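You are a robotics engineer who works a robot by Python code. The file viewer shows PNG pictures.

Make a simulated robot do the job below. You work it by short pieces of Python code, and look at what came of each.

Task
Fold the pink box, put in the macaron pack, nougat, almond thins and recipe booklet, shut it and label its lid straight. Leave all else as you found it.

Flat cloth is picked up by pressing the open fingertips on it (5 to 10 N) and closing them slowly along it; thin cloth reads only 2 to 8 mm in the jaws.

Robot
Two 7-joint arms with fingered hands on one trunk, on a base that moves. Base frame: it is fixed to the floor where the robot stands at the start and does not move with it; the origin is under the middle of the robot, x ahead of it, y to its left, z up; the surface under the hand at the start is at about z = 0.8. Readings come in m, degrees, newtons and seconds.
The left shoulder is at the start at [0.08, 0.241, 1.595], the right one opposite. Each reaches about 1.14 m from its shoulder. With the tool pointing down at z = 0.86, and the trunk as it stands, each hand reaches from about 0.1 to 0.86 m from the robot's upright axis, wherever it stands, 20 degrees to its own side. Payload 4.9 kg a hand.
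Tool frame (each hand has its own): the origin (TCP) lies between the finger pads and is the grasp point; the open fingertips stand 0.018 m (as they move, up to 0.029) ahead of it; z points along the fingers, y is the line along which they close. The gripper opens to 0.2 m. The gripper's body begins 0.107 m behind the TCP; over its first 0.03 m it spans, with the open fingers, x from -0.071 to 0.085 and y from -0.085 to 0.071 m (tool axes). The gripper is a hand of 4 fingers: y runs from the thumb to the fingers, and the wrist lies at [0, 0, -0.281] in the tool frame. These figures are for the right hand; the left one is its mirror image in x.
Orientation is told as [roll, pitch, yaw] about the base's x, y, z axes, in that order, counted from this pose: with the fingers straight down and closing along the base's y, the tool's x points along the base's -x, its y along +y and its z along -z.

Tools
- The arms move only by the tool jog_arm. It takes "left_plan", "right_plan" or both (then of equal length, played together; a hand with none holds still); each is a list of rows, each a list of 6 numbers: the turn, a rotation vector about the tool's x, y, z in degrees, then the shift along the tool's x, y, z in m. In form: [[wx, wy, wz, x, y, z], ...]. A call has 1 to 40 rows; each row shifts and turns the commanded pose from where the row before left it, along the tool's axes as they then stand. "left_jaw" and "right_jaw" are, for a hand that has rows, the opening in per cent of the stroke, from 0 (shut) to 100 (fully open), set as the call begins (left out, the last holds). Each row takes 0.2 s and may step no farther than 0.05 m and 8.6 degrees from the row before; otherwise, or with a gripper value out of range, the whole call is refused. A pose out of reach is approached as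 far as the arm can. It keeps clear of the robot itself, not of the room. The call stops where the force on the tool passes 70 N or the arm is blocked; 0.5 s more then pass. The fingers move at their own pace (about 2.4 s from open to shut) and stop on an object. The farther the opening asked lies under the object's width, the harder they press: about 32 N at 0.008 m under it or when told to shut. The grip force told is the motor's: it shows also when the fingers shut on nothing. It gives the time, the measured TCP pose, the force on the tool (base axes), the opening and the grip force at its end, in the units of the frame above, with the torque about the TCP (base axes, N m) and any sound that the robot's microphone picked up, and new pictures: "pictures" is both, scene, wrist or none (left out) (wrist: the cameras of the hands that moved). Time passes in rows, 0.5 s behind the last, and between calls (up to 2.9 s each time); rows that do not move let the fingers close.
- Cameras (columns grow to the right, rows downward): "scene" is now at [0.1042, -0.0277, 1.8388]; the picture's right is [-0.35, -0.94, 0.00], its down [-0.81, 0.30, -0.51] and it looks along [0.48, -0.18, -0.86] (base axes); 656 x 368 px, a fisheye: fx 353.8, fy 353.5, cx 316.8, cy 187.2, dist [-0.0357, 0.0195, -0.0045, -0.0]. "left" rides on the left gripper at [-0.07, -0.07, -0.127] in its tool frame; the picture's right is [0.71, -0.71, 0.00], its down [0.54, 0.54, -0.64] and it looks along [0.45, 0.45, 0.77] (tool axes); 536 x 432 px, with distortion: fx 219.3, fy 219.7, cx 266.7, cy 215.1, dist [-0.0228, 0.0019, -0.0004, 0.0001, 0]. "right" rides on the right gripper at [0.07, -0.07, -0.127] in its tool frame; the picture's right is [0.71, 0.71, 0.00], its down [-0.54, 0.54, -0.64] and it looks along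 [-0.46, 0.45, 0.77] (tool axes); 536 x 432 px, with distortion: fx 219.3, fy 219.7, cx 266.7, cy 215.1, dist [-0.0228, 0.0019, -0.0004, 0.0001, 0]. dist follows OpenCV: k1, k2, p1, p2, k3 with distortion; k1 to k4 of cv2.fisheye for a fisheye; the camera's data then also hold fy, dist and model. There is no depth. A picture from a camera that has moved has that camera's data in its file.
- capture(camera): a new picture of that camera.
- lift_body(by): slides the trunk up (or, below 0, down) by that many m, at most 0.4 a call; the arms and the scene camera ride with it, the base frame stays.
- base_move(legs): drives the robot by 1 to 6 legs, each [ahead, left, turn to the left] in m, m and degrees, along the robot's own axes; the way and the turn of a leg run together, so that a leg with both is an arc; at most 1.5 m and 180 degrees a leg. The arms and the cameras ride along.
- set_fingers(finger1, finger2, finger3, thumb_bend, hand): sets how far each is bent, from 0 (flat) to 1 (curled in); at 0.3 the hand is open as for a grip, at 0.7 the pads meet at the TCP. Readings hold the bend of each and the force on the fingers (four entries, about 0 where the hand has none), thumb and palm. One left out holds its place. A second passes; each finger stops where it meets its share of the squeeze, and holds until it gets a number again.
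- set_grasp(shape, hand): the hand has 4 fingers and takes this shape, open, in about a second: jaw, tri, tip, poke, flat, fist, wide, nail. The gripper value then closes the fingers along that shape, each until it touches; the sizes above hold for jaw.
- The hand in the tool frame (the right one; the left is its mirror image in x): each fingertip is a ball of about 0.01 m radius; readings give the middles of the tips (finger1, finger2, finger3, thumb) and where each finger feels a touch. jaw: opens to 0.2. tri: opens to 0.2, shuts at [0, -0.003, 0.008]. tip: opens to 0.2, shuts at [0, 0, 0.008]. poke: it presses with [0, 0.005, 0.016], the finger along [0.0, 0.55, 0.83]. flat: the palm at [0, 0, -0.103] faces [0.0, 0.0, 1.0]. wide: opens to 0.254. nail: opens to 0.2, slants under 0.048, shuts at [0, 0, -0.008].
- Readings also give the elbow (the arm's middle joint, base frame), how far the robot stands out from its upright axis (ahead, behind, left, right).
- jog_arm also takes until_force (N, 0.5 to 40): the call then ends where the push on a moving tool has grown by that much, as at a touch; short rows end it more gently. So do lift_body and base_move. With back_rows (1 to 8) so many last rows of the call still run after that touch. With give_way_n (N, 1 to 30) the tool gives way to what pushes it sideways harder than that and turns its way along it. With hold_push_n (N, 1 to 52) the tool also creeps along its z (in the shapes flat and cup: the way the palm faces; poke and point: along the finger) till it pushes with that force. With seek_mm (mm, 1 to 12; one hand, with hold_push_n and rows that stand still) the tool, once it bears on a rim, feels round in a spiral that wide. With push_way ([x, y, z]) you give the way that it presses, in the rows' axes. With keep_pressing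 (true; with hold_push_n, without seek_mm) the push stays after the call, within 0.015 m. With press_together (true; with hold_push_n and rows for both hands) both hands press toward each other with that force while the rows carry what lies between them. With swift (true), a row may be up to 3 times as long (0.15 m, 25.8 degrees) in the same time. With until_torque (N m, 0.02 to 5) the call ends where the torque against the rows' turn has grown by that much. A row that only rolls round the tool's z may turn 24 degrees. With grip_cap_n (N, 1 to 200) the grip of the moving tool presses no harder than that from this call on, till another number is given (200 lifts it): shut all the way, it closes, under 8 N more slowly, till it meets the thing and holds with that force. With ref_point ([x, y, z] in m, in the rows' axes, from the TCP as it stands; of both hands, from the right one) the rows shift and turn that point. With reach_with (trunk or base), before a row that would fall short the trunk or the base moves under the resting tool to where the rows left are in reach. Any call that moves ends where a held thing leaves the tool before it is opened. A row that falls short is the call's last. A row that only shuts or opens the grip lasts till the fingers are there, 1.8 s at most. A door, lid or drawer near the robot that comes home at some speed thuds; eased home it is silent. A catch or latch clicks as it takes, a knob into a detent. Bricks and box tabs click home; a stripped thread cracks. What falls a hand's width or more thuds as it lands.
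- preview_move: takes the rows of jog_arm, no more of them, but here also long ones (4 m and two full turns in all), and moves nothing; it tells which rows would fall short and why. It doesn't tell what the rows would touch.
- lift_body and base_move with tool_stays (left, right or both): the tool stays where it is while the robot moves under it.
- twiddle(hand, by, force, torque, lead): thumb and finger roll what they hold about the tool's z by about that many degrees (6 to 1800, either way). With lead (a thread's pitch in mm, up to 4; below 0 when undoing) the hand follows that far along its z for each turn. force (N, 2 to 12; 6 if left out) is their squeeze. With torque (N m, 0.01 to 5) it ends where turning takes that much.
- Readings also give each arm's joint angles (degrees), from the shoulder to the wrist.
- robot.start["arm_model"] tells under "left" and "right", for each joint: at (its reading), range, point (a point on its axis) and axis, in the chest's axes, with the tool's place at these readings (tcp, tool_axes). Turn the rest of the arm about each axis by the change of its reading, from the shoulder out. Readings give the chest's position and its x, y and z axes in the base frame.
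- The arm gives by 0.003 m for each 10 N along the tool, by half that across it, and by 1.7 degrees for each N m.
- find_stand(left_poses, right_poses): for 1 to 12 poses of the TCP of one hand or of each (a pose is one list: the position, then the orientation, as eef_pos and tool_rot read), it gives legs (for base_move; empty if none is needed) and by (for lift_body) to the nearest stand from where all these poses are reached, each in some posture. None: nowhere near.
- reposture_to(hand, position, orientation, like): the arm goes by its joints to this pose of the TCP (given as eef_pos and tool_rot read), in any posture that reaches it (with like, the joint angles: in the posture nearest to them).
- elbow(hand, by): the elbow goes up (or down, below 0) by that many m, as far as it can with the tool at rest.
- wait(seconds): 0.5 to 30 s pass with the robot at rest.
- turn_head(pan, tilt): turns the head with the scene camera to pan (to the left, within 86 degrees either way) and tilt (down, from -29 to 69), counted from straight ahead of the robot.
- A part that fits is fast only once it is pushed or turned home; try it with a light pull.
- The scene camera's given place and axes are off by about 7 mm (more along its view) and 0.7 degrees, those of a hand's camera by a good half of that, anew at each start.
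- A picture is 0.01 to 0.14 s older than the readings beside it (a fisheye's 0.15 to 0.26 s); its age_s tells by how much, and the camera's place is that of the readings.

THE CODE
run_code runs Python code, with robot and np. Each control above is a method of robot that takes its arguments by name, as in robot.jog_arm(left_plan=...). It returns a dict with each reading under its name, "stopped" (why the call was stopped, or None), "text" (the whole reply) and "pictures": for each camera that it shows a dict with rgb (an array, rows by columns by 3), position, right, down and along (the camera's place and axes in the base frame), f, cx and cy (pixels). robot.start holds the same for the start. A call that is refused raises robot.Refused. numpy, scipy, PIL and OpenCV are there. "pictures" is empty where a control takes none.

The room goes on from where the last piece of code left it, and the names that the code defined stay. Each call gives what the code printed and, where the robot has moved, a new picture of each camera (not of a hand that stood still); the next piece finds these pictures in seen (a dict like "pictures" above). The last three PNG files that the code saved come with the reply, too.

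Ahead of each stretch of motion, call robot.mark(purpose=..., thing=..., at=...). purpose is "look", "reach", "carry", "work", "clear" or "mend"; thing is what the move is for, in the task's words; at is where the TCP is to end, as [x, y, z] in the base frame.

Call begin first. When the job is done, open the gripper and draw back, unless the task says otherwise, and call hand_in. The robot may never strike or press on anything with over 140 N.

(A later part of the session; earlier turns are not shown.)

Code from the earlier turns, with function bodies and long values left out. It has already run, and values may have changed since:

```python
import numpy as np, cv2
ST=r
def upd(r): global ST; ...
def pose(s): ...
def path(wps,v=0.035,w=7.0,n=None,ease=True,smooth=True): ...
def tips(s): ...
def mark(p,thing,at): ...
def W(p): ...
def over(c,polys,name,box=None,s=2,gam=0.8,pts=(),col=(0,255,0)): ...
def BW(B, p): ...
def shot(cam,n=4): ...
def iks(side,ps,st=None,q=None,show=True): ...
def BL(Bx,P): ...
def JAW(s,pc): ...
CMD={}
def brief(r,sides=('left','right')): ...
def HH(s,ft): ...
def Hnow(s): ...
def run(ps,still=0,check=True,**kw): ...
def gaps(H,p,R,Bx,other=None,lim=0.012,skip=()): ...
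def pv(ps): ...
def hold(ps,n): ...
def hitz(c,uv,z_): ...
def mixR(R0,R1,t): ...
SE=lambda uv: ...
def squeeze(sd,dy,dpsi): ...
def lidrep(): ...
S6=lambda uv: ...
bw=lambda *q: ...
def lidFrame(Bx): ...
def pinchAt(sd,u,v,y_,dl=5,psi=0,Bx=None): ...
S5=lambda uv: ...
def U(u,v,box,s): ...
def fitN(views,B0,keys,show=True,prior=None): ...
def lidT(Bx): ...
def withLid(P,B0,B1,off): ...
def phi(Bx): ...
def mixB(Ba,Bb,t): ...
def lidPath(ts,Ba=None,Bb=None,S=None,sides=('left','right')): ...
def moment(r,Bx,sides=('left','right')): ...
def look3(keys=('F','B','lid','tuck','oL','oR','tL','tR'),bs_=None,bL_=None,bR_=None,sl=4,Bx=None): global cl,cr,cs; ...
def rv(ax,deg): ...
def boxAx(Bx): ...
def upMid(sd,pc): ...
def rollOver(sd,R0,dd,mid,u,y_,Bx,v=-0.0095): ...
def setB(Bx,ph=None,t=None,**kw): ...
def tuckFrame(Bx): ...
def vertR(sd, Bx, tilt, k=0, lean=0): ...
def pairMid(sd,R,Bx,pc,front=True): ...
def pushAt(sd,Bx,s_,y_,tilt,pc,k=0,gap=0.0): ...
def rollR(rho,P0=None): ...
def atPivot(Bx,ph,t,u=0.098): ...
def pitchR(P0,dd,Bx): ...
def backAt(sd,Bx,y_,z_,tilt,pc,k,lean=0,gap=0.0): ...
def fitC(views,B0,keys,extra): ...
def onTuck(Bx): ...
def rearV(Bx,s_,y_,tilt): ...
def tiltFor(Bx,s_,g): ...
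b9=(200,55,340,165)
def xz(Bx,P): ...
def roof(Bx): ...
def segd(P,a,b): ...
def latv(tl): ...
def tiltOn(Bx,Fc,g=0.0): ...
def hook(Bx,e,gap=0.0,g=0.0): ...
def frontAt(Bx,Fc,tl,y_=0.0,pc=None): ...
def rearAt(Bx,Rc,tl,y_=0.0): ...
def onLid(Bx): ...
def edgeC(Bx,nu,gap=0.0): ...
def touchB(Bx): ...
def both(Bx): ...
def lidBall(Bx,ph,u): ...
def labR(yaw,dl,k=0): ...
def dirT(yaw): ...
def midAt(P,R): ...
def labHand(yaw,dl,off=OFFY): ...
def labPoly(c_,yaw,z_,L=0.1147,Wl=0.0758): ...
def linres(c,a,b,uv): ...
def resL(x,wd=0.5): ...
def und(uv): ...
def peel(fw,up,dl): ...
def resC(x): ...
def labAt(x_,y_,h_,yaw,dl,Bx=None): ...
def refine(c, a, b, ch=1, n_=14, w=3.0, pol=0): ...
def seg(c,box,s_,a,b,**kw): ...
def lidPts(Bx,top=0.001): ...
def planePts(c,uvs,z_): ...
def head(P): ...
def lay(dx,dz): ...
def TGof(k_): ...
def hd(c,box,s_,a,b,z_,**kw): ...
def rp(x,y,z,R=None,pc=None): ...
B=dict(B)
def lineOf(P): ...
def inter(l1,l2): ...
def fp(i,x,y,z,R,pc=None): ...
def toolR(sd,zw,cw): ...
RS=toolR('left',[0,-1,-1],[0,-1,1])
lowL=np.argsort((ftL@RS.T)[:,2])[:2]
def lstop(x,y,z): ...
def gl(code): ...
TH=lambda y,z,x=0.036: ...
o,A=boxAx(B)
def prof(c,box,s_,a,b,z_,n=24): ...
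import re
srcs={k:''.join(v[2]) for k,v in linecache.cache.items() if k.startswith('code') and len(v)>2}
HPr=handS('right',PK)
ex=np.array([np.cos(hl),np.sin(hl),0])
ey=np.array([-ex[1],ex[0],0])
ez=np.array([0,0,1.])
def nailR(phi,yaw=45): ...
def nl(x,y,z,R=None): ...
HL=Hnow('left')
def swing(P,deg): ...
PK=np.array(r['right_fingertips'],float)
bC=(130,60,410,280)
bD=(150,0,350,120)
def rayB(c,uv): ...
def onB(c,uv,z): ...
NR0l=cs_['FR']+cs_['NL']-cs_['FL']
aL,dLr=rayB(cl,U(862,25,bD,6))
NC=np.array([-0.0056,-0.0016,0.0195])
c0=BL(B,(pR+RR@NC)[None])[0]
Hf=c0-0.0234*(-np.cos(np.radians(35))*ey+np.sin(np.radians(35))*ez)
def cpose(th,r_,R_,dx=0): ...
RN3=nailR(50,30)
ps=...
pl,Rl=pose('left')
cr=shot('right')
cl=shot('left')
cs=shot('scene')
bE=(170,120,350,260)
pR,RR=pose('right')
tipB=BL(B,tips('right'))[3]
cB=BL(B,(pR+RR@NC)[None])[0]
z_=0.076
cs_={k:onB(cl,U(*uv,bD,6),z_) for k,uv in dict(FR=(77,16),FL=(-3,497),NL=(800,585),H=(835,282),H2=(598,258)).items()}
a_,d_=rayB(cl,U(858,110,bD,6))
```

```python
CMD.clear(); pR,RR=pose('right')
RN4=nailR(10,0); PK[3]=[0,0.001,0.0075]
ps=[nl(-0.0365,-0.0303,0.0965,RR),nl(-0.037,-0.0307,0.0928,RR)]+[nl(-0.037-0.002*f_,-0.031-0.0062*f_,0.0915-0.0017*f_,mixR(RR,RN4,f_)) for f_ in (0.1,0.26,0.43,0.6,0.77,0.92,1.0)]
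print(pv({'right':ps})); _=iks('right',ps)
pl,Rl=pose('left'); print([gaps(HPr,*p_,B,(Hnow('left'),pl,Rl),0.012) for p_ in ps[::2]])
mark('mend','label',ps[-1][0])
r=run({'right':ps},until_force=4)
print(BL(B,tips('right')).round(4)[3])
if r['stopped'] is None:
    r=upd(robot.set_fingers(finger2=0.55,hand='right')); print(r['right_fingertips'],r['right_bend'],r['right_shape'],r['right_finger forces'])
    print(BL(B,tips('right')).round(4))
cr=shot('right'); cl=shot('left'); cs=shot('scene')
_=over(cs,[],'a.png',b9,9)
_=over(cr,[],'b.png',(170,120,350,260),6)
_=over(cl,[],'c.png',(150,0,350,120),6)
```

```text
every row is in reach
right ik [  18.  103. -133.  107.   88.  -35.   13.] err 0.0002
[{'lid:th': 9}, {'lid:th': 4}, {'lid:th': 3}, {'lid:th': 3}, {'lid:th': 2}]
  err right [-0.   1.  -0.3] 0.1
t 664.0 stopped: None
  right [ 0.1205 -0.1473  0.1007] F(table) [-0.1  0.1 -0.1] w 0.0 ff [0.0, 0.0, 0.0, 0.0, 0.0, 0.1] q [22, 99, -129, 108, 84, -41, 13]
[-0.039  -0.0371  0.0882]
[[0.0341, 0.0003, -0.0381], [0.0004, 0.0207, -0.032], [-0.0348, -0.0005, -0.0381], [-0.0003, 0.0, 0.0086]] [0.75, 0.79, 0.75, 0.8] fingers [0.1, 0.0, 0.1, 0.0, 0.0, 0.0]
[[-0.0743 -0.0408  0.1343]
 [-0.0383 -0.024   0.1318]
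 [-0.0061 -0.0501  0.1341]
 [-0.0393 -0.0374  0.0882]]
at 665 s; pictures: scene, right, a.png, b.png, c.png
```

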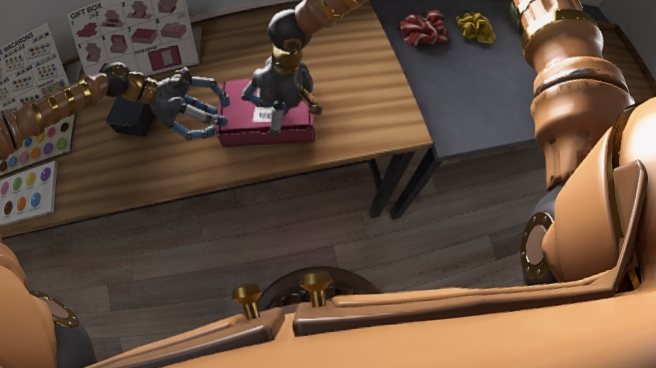

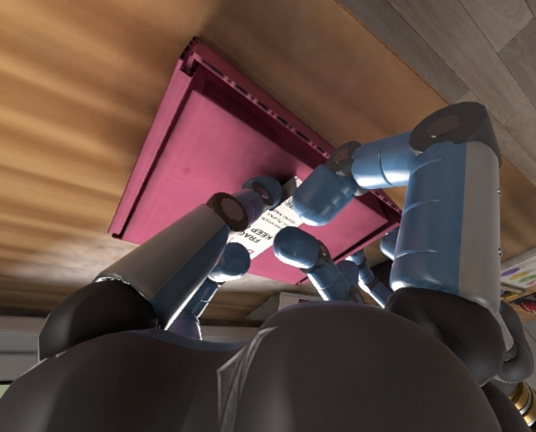

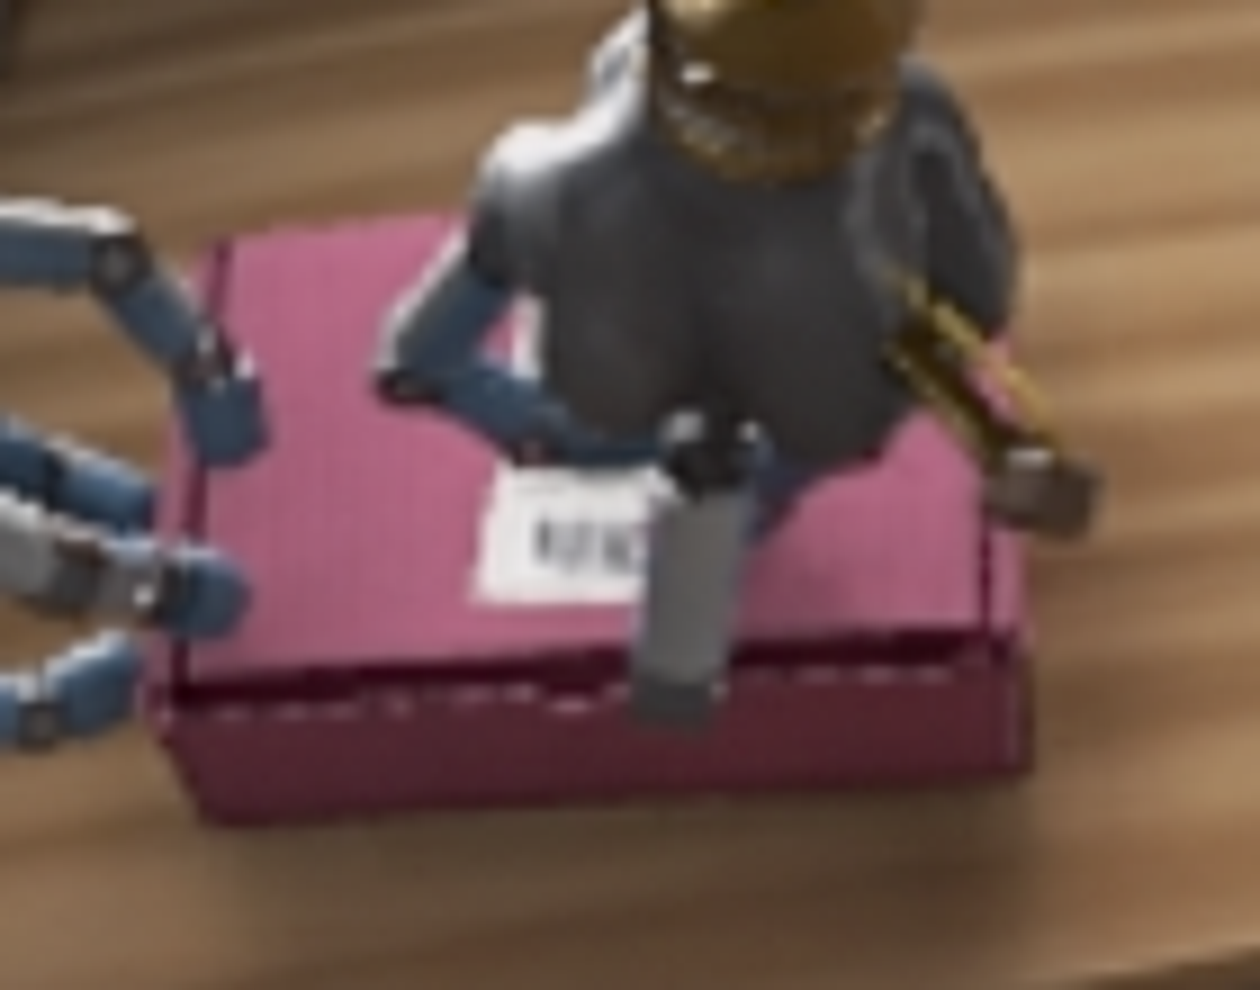

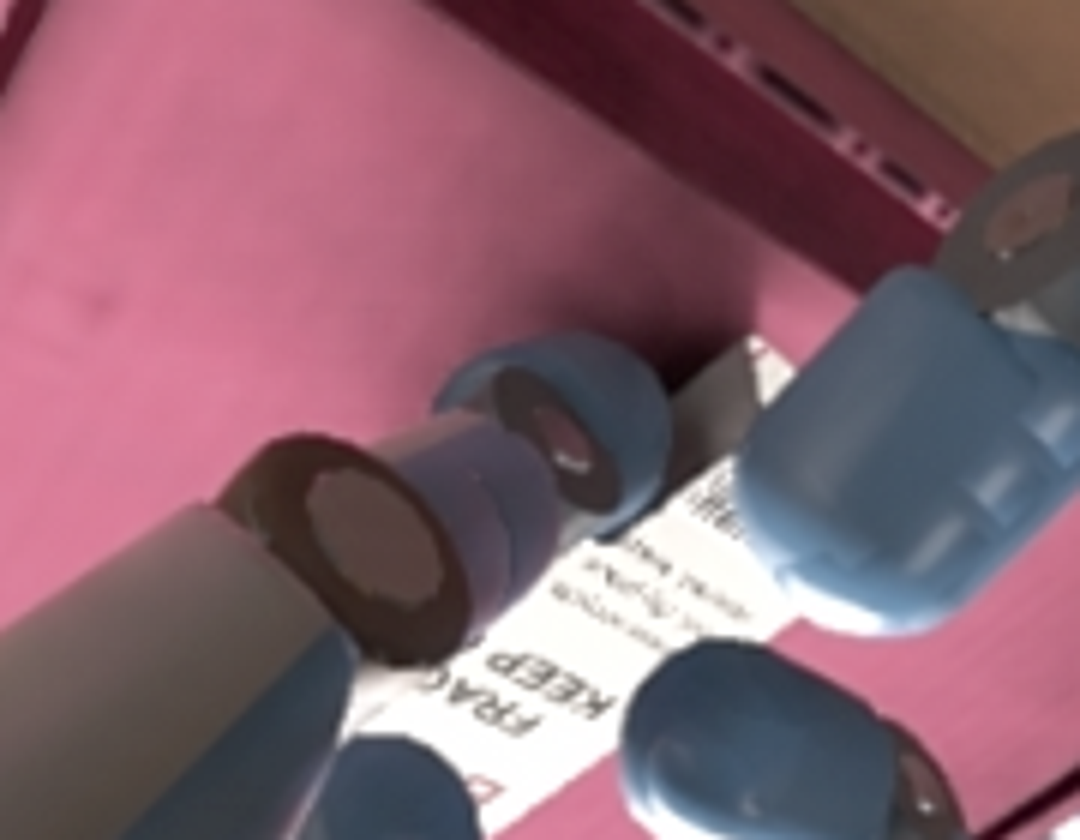

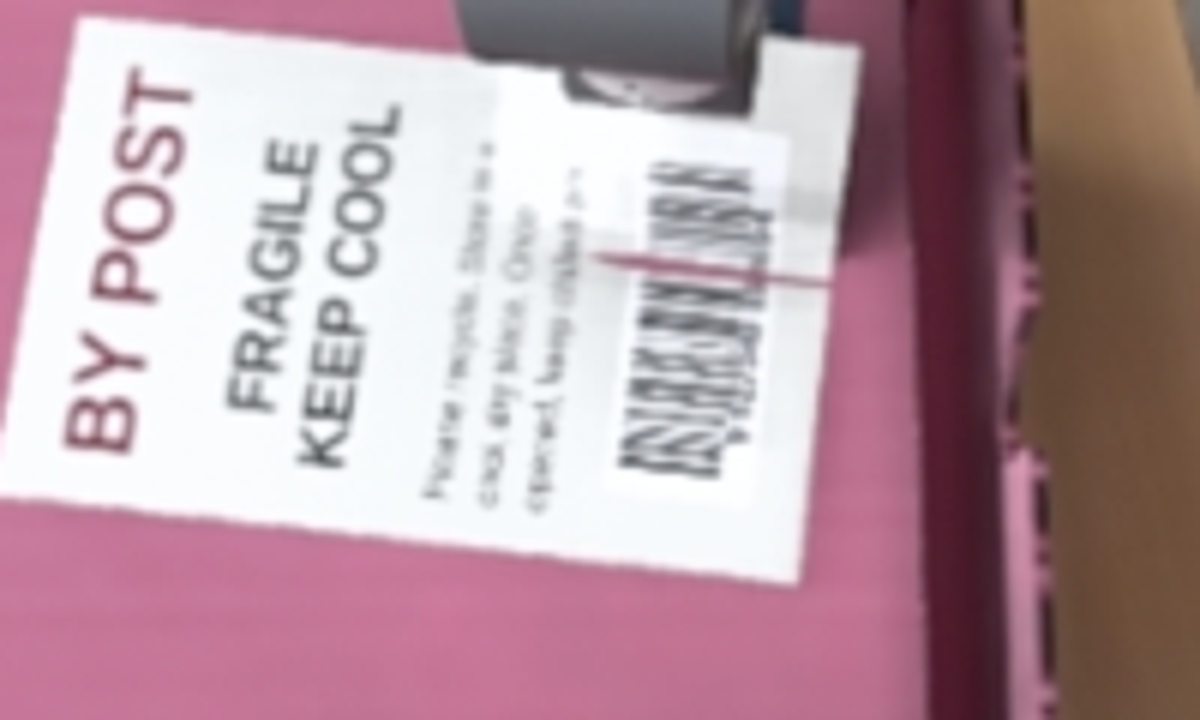

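```python
print(r['text'][-1400:])
for k,s_ in srcs.items():
    for m_ in re.finditer(r'(set_fingers|set_grasp)\([^)]*\)',s_): print(k,m_.group(0))
c1=robot.capture(camera='right'); print([k for k in c1.keys()])
_=over(shot('right'),[],'b.png',(0,0,536,432),2)
```

```text
ft_eef_pos: [0.5659, -0.0177, 0.8943]
left_tool_rot: [-35.2, -30.1, -56.7]
left_force: [-0.2, 0.7, 0.0]
left_mean force: [0.06, 0.25, -0.14]
left_torque: [0.01, 0.0, 0.01]
left_grip_width: 0.0546
left_finger_force: 0.1
left_shape: jaw
left_bend: [0.59, 0.6, 0.59, 0.59]
left_finger forces: [0.0, 0.2, 0.0, 0.0, 0.0, 0.0]
left_fingertips: [[-0.0369, -0.0001, 0.0081], [0.0, 0.0362, 0.0082], [0.036, 0.0, 0.0083], [0.0002, -0.0369, 0.0086]]
left_joint angles: [52.5, 81.1, -120.5, 92.4, 132.8, -44.4, 45.7]
left_elbow: [0.4068, 0.4451, 1.3039]
right_eef_pos: [0.5024, -0.169, 0.9007]
right_tool_rot: [9.9, 0.1, -28.2]
right_force: [0.2, 0.5, 0.2]
right_mean force: [-0.06, -0.46, 0.08]
right_torque: [-0.01, -0.02, 0.01]
right_grip_width: 0.0426
right_finger_force: 0.1
right_shape: fingers
right_bend: [0.75, 0.79, 0.75, 0.8]
right_finger forces: [0.1, 0.0, 0.1, 0.0, 0.0, 0.0]
right_fingertips: [[0.0341, 0.0003, -0.0381], [0.0004, 0.0207, -0.032], [-0.0348, -0.0005, -0.0381], [-0.0003, 0.0, 0.0086]]
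right_joint angles: [21.4, 99.3, -128.5, 108.3, 83.9, -40.8, 13.2]
right_elbow: [0.3381, -0.501, 1.4438]
trunk travel left (down, up): [-0.414, 0.426]
robot x, y, heading: [-0.0794, -0.0326, -11.9]
stands out: [0.716, 0.3, 0.655, 0.456]
chest position: [-0.0701, -0.033, 1.3965]
chest axes: [[0.9785, -0.2063, -0.005], [0.2063, 0.9785, -0.0011], [0.0051, 0.0001, 1.0]]
head pan, tilt: [-11.9, 68.8]
code9 set_fingers(finger1=0,finger2=1,finger3=1,thumb_bend=0,hand='left')
code9 set_grasp(shape='poke',hand='right')
code11 set_fingers(finger1=0.5,finger2=0.66,finger3=0.66,thumb_bend=0.5,hand='left')
code45 set_grasp(shape='flat',hand='right')
code47 set_fingers(finger1=0.42,thumb_bend=0.42,hand='right')
code51 set_grasp(shape='poke',hand='left')
code61 set_grasp(shape='poke',hand='right')
code89 set_grasp(shape='flat',hand='right')
code89 set_fingers(finger2=0.2,thumb_bend=0.02,hand='right')
code115 set_fingers(finger2=0.40,thumb_bend=0.385,hand='right')
code116 set_fingers(finger2=0.41,hand='right')
code118 set_fingers(finger2=0.5,thumb_bend=0.40,hand='right')
code121 set_fingers(finger2=0.52,thumb_bend=0.405,hand='right')
code129 set_fingers(finger2=0.575,thumb_bend=0.653,hand='left')
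code133 set_fingers(finger2=0.72,thumb_bend=0.66,hand='left')
code135 set_fingers(finger2=0.72,thumb_bend=0.66,hand='left')
code136 set_fingers(finger2=0.75,thumb_bend=0.70,hand='left')
code138 set_fingers(finger2=0.8,thumb_bend=0.77,hand='left')
code143 set_fingers(finger2=0.57,thumb_bend=0.6,hand='left')
code144 set_grasp(shape='jaw',hand='left')
code149 set_fingers(finger2=0.27,thumb_bend=0.27,hand='right')
code153 set_fingers(finger2=f2_,thumb_bend=th_,hand='right')
code154 set_fingers(finger2=0.58,thumb_bend=0.42,hand='right')
code178 set_fingers(finger2=0.27,thumb_bend=0.27,hand='right')
code178 set_grasp(shape='jaw',hand='right')
code190 set_grasp(shape='flat',hand='right')
code190 set_fingers(finger2=0.26,thumb_bend=0.06,hand='right')
code193 set_fingers(finger2=0.40,thumb_bend=0.39,hand='right')
code194 set_fingers(finger2=0.45,thumb_bend=0.405,hand='right')
code195 set_fingers(finger2=0.42,thumb_bend=0.43,hand='right')
code235 set_fingers(thumb_bend=0.40,hand='right')
code245 set_fingers(finger2=0.27,thumb_bend=0.27,hand='right')
code254 set_grasp(shape='jaw',hand='right')
code254 set_fingers(finger1=0.41,finger2=0.41,hand='left')
code256 set_fingers(finger1=0.41,finger2=0.41,hand='left')
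code259 set_fingers(finger1=0.63,finger2=0.63,hand='left')
code269 set_fingers(finger1=0.42,finger2=0.42,hand='left')
['stopped', 'text', 'taken', 'pictures']
at 665 s; pictures: b.png
```

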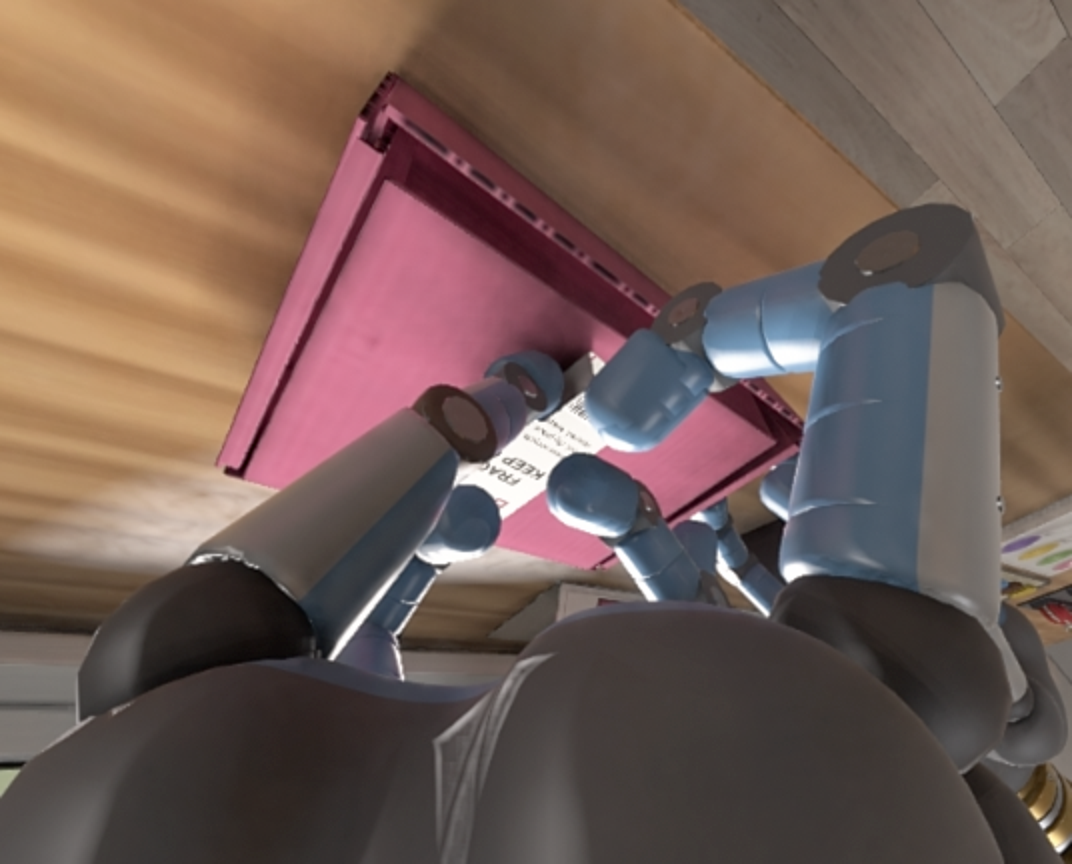

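```python
f0=np.array(ST['right_fingertips'][1])
r=upd(robot.wait(seconds=0.5)); print(r['t'],r['right_fingertips'],r['right_bend'],r['right_finger forces'])
f1_=np.array(r['right_fingertips'][1])
if np.linalg.norm(f1_-f0)>0.003 and f1_[1]<0.022 and f1_[2]<-0.012:
    r=upd(robot.set_fingers(finger2=min(1,r['right_bend'][1]+0.02),hand='right')); print('halted',r['t'],r['right_fingertips'],r['right_bend'],r['right_finger forces'])
_=over(shot('right'),[],'b.png',(170,120,350,280),6)
```

```text
665.7 [[0.0341, 0.0003, -0.0381], [0.0, 0.0227, -0.0255], [-0.0348, -0.0005, -0.0381], [-0.0003, 0.0, 0.0086]] [0.75, 0.76, 0.75, 0.8] [0.0, 0.1, 0.0, 0.2, 0.1, 0.1]
at 666 s; pictures: scene, b.png
```

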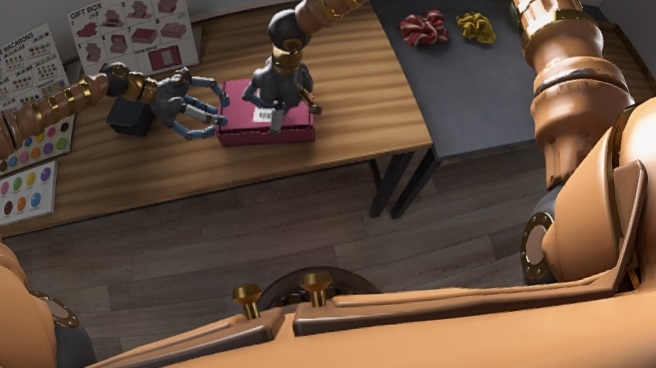

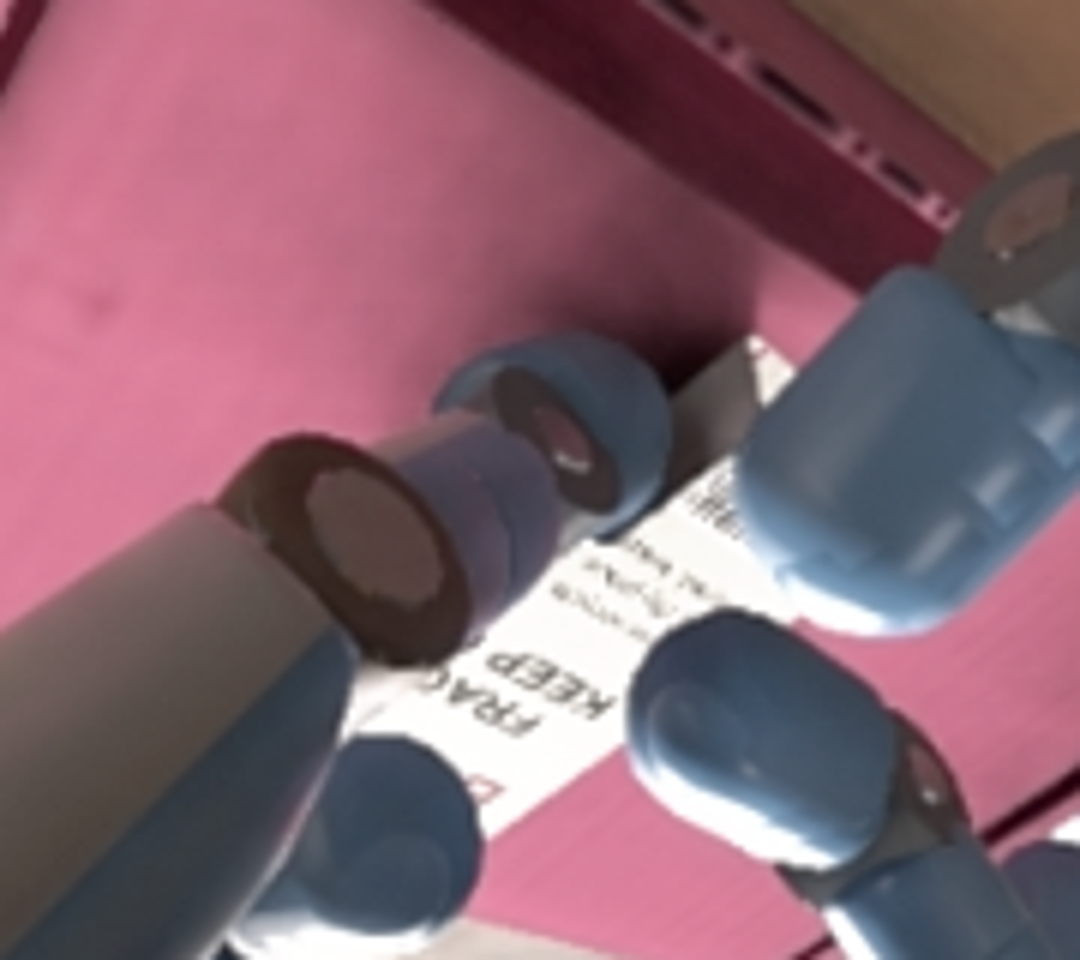

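```python
for i in range(5):
    f0=np.array(ST['right_fingertips'][1])
    r=upd(robot.wait(seconds=0.7)); f1_=np.array(r['right_fingertips'][1]); print(r['t'],f1_,r['right_bend'],r['right_finger forces'])
    if f1_[1]<0.022 and f1_[2]<-0.008: print('near'); break
    if np.linalg.norm(f1_-f0)<0.0015 or (f1_[1]>0.030 and f1_[2]>0.003): break
print(BL(B,tips('right')).round(4))
_=over(shot('right'),[],'b.png',(170,120,350,280),6)
```

```text
666.4 [-0.0007  0.0255 -0.0169] [0.75, 0.72, 0.75, 0.8] [0.1, 0.0, 0.0, 0.0, 0.1, 0.0]
667.1 [ 0.0003  0.031  -0.0078] [0.75, 0.67, 0.75, 0.8] [0.0, 0.0, 0.0, 0.0, 0.0, 0.1]
667.8 [-0.0007  0.036  -0.0015] [0.75, 0.62, 0.75, 0.8] [0.1, 0.0, 0.0, 0.0, 0.0, 0.1]
668.5 [0.     0.043  0.0059] [0.75, 0.57, 0.75, 0.8] [0.0, 0.0, 0.1, 0.1, 0.1, 0.0]
[[-0.0743 -0.0408  0.1343]
 [-0.0344  0.0042  0.0983]
 [-0.0061 -0.0501  0.1341]
 [-0.0393 -0.0374  0.0882]]
at 668 s; pictures: scene, b.png
```

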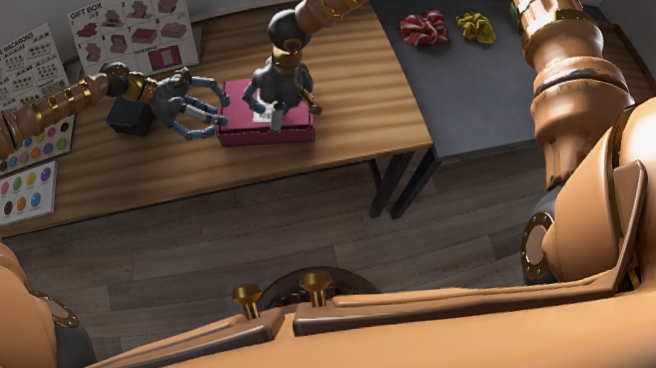

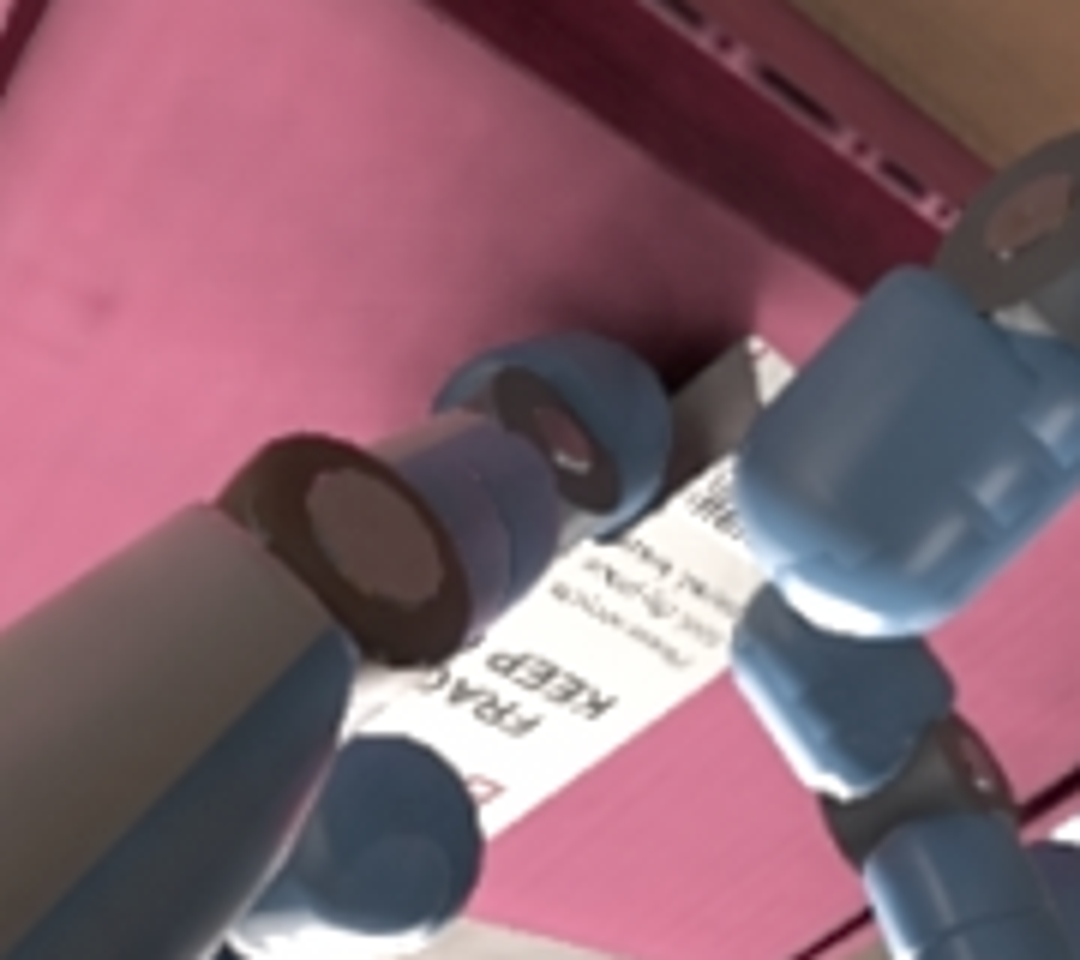

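```python
print([ (k,re.findall(r'(?:until_force|hold_push_n)=[\d.]+',srcs[k])) for k in ['code%d'%i for i in range(400,425)] if k in srcs and ('until_force' in srcs[k] or 'hold_push' in srcs[k])])
ftL2=np.array(JAW('left',4),float); HL4=HH('left',ftL2)
def lpress(x,y,z): return (BW(B,[x,y,z]).ravel()-RS@ftL2[lowL].mean(0),RS)
CMD.clear(); pl,Rl=pose('left')
wl=[(pl,Rl),(pl+A[:,1]*0.008+np.array([0,0,0.014]),RS),lpress(-0.028,0.125,0.110),lpress(-0.014,0.088,0.107),lpress(-0.012,0.080,0.095)]
psL=path(wl,0.014,5)
pr_,Rr_=pose('right'); Hr=Hnow('right')
print(len(psL),pv({'left':psL}))
for j,a_ in enumerate(psL): print(BL(B,a_[0][None]).round(3),gaps(HL if j<3 else HL4,*a_,B,(Hr,pr_,Rr_),0.012), gaps(HL4,*a_,None,(Hr,pr_,Rr_),0.04))
mark('mend','label',pr_)
r=upd(robot.set_fingers(finger2=0.71,hand='right')); print(r['right_fingertips'],r['right_finger forces'])
r=upd(robot.wait(seconds=1.2)); brief(r,('right',)); print(r['right_fingertips'],r['right_bend'],r['right_mean force'])
print(BL(B,tips('right')).round(4))
cr=shot('right'); cl=shot('left')
_=over(cr,[],'b.png',(170,120,350,280),6)
_=over(cl,[],'c.png',(150,0,350,120),6)
```

```text
[('code423', ['until_force=7']), ('code424', ['until_force=4'])]
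9 every row is in reach
[[-0.035  0.129  0.095]] {'eFL:f2': 9, 'eFL:f3': 8, 'oL:f2': 5, 'oL:f3': 5, 'tL:f2': 6, 'tL:f3': 6, 'iL:f2': 11, 'iL:f3': 12} {}
[[-0.035  0.133  0.104]] {'eFL:f3': 12, 'oL:f2': 9, 'oL:f3': 9, 'tL:f2': 9, 'tL:f3': 9} {}
[[-0.031  0.13   0.117]] {'oL:f2': 11, 'oL:f3': 11, 'tL:f2': 11, 'tL:f3': 11} {}
[[-0.027  0.122  0.123]] {} {}
[[-0.023  0.111  0.122]] {} {}
[[-0.018  0.098  0.121]] {} {}
[[-0.014  0.087  0.12 ]] {} {'hand:th': 34}
[[-0.013  0.081  0.113]] {} {'hand:th': 30}
[[-0.012  0.079  0.108]] {'lid:f2': 6, 'lid:f3': 6} {'hand:th': 29}
[[0.0341, 0.0003, -0.0381], [0.0002, 0.0256, 0.0099], [-0.0348, -0.0005, -0.0381], [-0.0003, 0.0, 0.0086]] [0.0, 0.1, 0.1, 0.0, 0.0, 0.0]
t 671.0 stopped: None
  right [ 0.1202 -0.1473  0.1012] F(table) [-0.1  0.3  0.7] w 0.044 ff [0.0, 3.6, 0.1, 0.0, 2.1, 0.0] q [21, 99, -128, 108, 84, -41, 13]
    right_touch : [None, [0.0004, 0.0085, 0.0129], None, [0.0004, 0.0065, 0.0066]]
[[0.0341, 0.0003, -0.0381], [0.0009, 0.0151, 0.011], [-0.0348, -0.0005, -0.0381], [-0.0005, -0.003, 0.0091]] [0.75, 0.66, 0.75, 0.8] [-0.03, 0.27, 0.73]
[[-0.0743 -0.0406  0.1348]
 [-0.0386 -0.0219  0.089 ]
 [-0.006  -0.0499  0.1346]
 [-0.0395 -0.0401  0.0877]]
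at 671 s; pictures: scene, b.png, c.png
```

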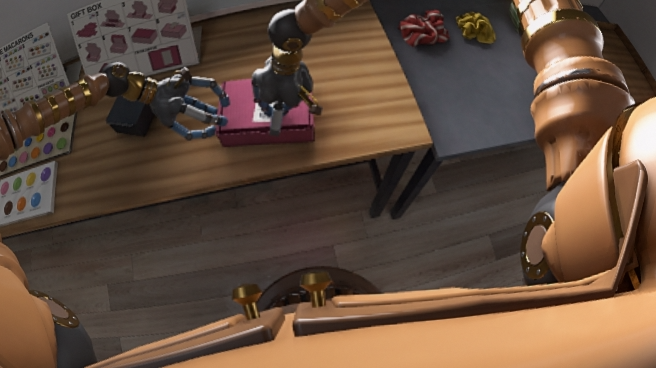

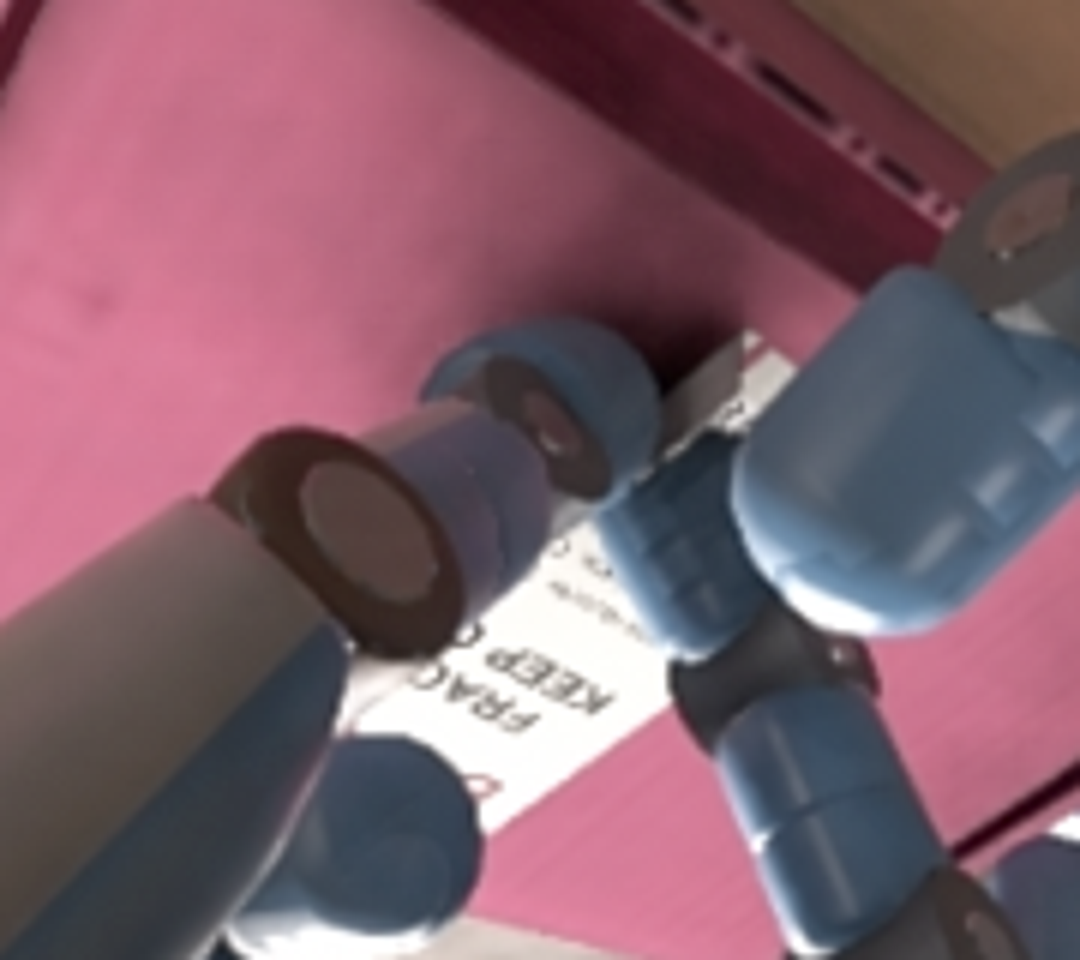

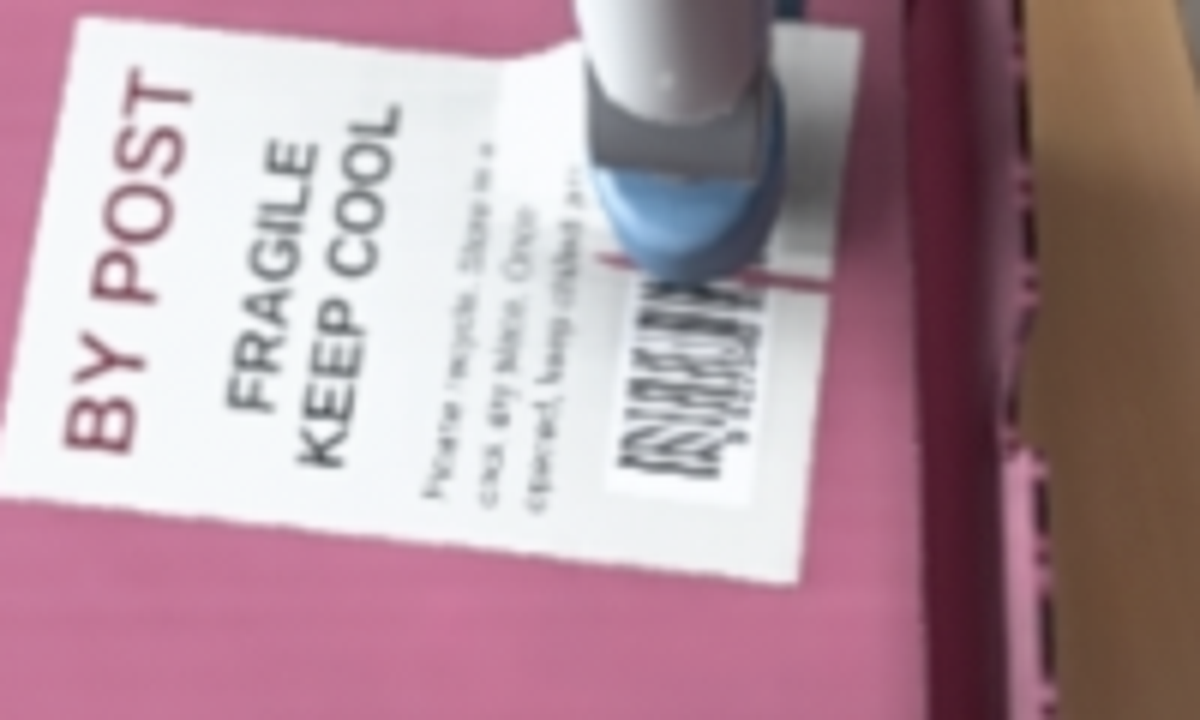

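```python
CMD.clear(); pr_,Rr_=pose('right')
psR=hold([(pr_+A@ey*d_,Rr_) for d_ in (0.002,0.004)],len(psL))
mark('mend','pink box',psL[-1][0])
r=run({'left':psL,'right':psR},left_jaw=4)
r=upd(robot.set_fingers(finger2=0.76,hand='right')); brief(r,('right',)); print(r['right_fingertips'])
pr_,Rr_=pose('right'); CMD.clear()
psL2=[lpress(-0.012,0.080,z) for z in (0.093,0.091,0.089,0.0875,0.086,0.0845,0.083)]
psR=hold([(pr_+A@ey*d_,Rr_) for d_ in (0.0015,0.003)],len(psL2))
r=run({'left':psL2,'right':psR},until_force=3)
pL_,RL_=pose('left')
r=upd(robot.jog_arm(left_plan=[[0.]*6]*4,hold_push_n=7,push_way=list(RL_.T@np.array([0,0,-1.])),keep_pressing=True))
brief(r,('left','right')); print(r['right_fingertips'],r['right_bend'])
print(BL(B,tips('right')).round(4)); print(BL(B,tips('left')).round(4))
cr=shot('right'); cl=shot('left'); cs=shot('scene')
_=over(cs,[],'a.png',b9,9)
_=over(cr,[],'b.png',(170,120,350,280),6)
_=over(cl,[],'c.png',(100,0,420,240),4)
```

```text
err left [ 1.1  0.  -1.1] 0.3
  err right [ 0.4 -0.8  1.5] 0.1
t 673.2 stopped: None
  left [ 0.1676 -0.0361  0.1106] F(table) [-1.  -0.2  0.2] w 0.0075 ff [0.0, 0.0, 0.0, 0.1, 0.0, 0.0] q [48, 82, -119, 92, 132, -42, 51]
  right [ 0.1217 -0.1443  0.1027] F(table) [ 1.6 -0.3  2.3] w 0.0439 ff [0.0, 3.0, 0.1, 0.1, 2.7, 0.1] q [21, 99, -128, 108, 84, -41, 13]
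    right_touch : [None, [0.0, 0.0067, 0.0109], None, [-0.0009, 0.0057, 0.0088]]
t 674.0 stopped: None
  right [ 0.1215 -0.1444  0.102 ] F(table) [ 0.9 -0.1  2.3] w 0.044 ff [0.1, 5.0, 0.0, 0.0, 4.1, 0.0] q [21, 99, -128, 108, 84, -41, 13]
    right_touch : [None, [0.0005, 0.0054, 0.0111], None, [0.0001, 0.0059, 0.0078]]
[[0.0341, 0.0003, -0.0381], [-0.0001, 0.0132, 0.0098], [-0.0348, -0.0005, -0.0381], [-0.0001, -0.003, 0.0095]]
  err left [ 0.3 -1.2  2.5] 0.4
  err right [ 0.1  0.9 -1. ] 0.1
t 675.8 stopped: None
  left [ 0.1668 -0.0373  0.1022] F(table) [ 0.8 -0.1  1.1] w 0.0075 ff [0.0, 1.5, 0.1, 0.0, 0.0, 0.0] q [47, 82, -120, 92, 132, -42, 50]
  right [ 0.1224 -0.1406  0.101 ] F(table) [ 0.4 -0.1  3.4] w 0.044 ff [0.1, 5.1, 0.0, 0.0, 5.0, 0.0] q [21, 99, -128, 108, 84, -41, 13]
    left_touch : [None, [0.0032, 0.0193, 0.0127], None, None]
    right_touch : [None, [-0.0004, 0.005, 0.01], None, [-0.0006, 0.0041, 0.0091]]
t 677.1 stopped: None
  left [ 0.1657 -0.0373  0.0994] F(table) [0.8 0.5 5. ] w 0.0079 ff [0.0, 5.2, 3.4, 0.0, 0.1, 0.0] q [47, 81, -120, 92, 132, -42, 50]
  right [ 0.1224 -0.1406  0.101 ] F(table) [ 0.7 -1.   2.8] w 0.044 ff [0.1, 5.1, 0.0, 0.0, 5.1, 0.1] q [21, 99, -128, 108, 84, -41, 13]
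    left_still pressing with : 7
    left_touch : [None, [0.0033, 0.0178, 0.0114], [0.0173, 0.0029, 0.0127], None]
    right_touch : [None, [-0.0005, 0.0054, 0.0106], None, [0.0003, 0.0036, 0.0088]]
[[0.0341, 0.0003, -0.0381], [-0.0001, 0.0132, 0.0098], [-0.0348, -0.0005, -0.0381], [-0.0001, -0.003, 0.0095]] [0.75, 0.68, 0.75, 0.81]
[[-0.0732 -0.0336  0.1346]
 [-0.0367 -0.0171  0.0896]
 [-0.0049 -0.0429  0.1344]
 [-0.0387 -0.0329  0.0871]]
[[-0.0032  0.0642  0.0977]
 [-0.0029  0.0782  0.0846]
 [-0.022   0.0776  0.0843]
 [-0.023   0.0639  0.0964]]
at 677 s; pictures: scene, right, left, a.png, b.png, c.png
```

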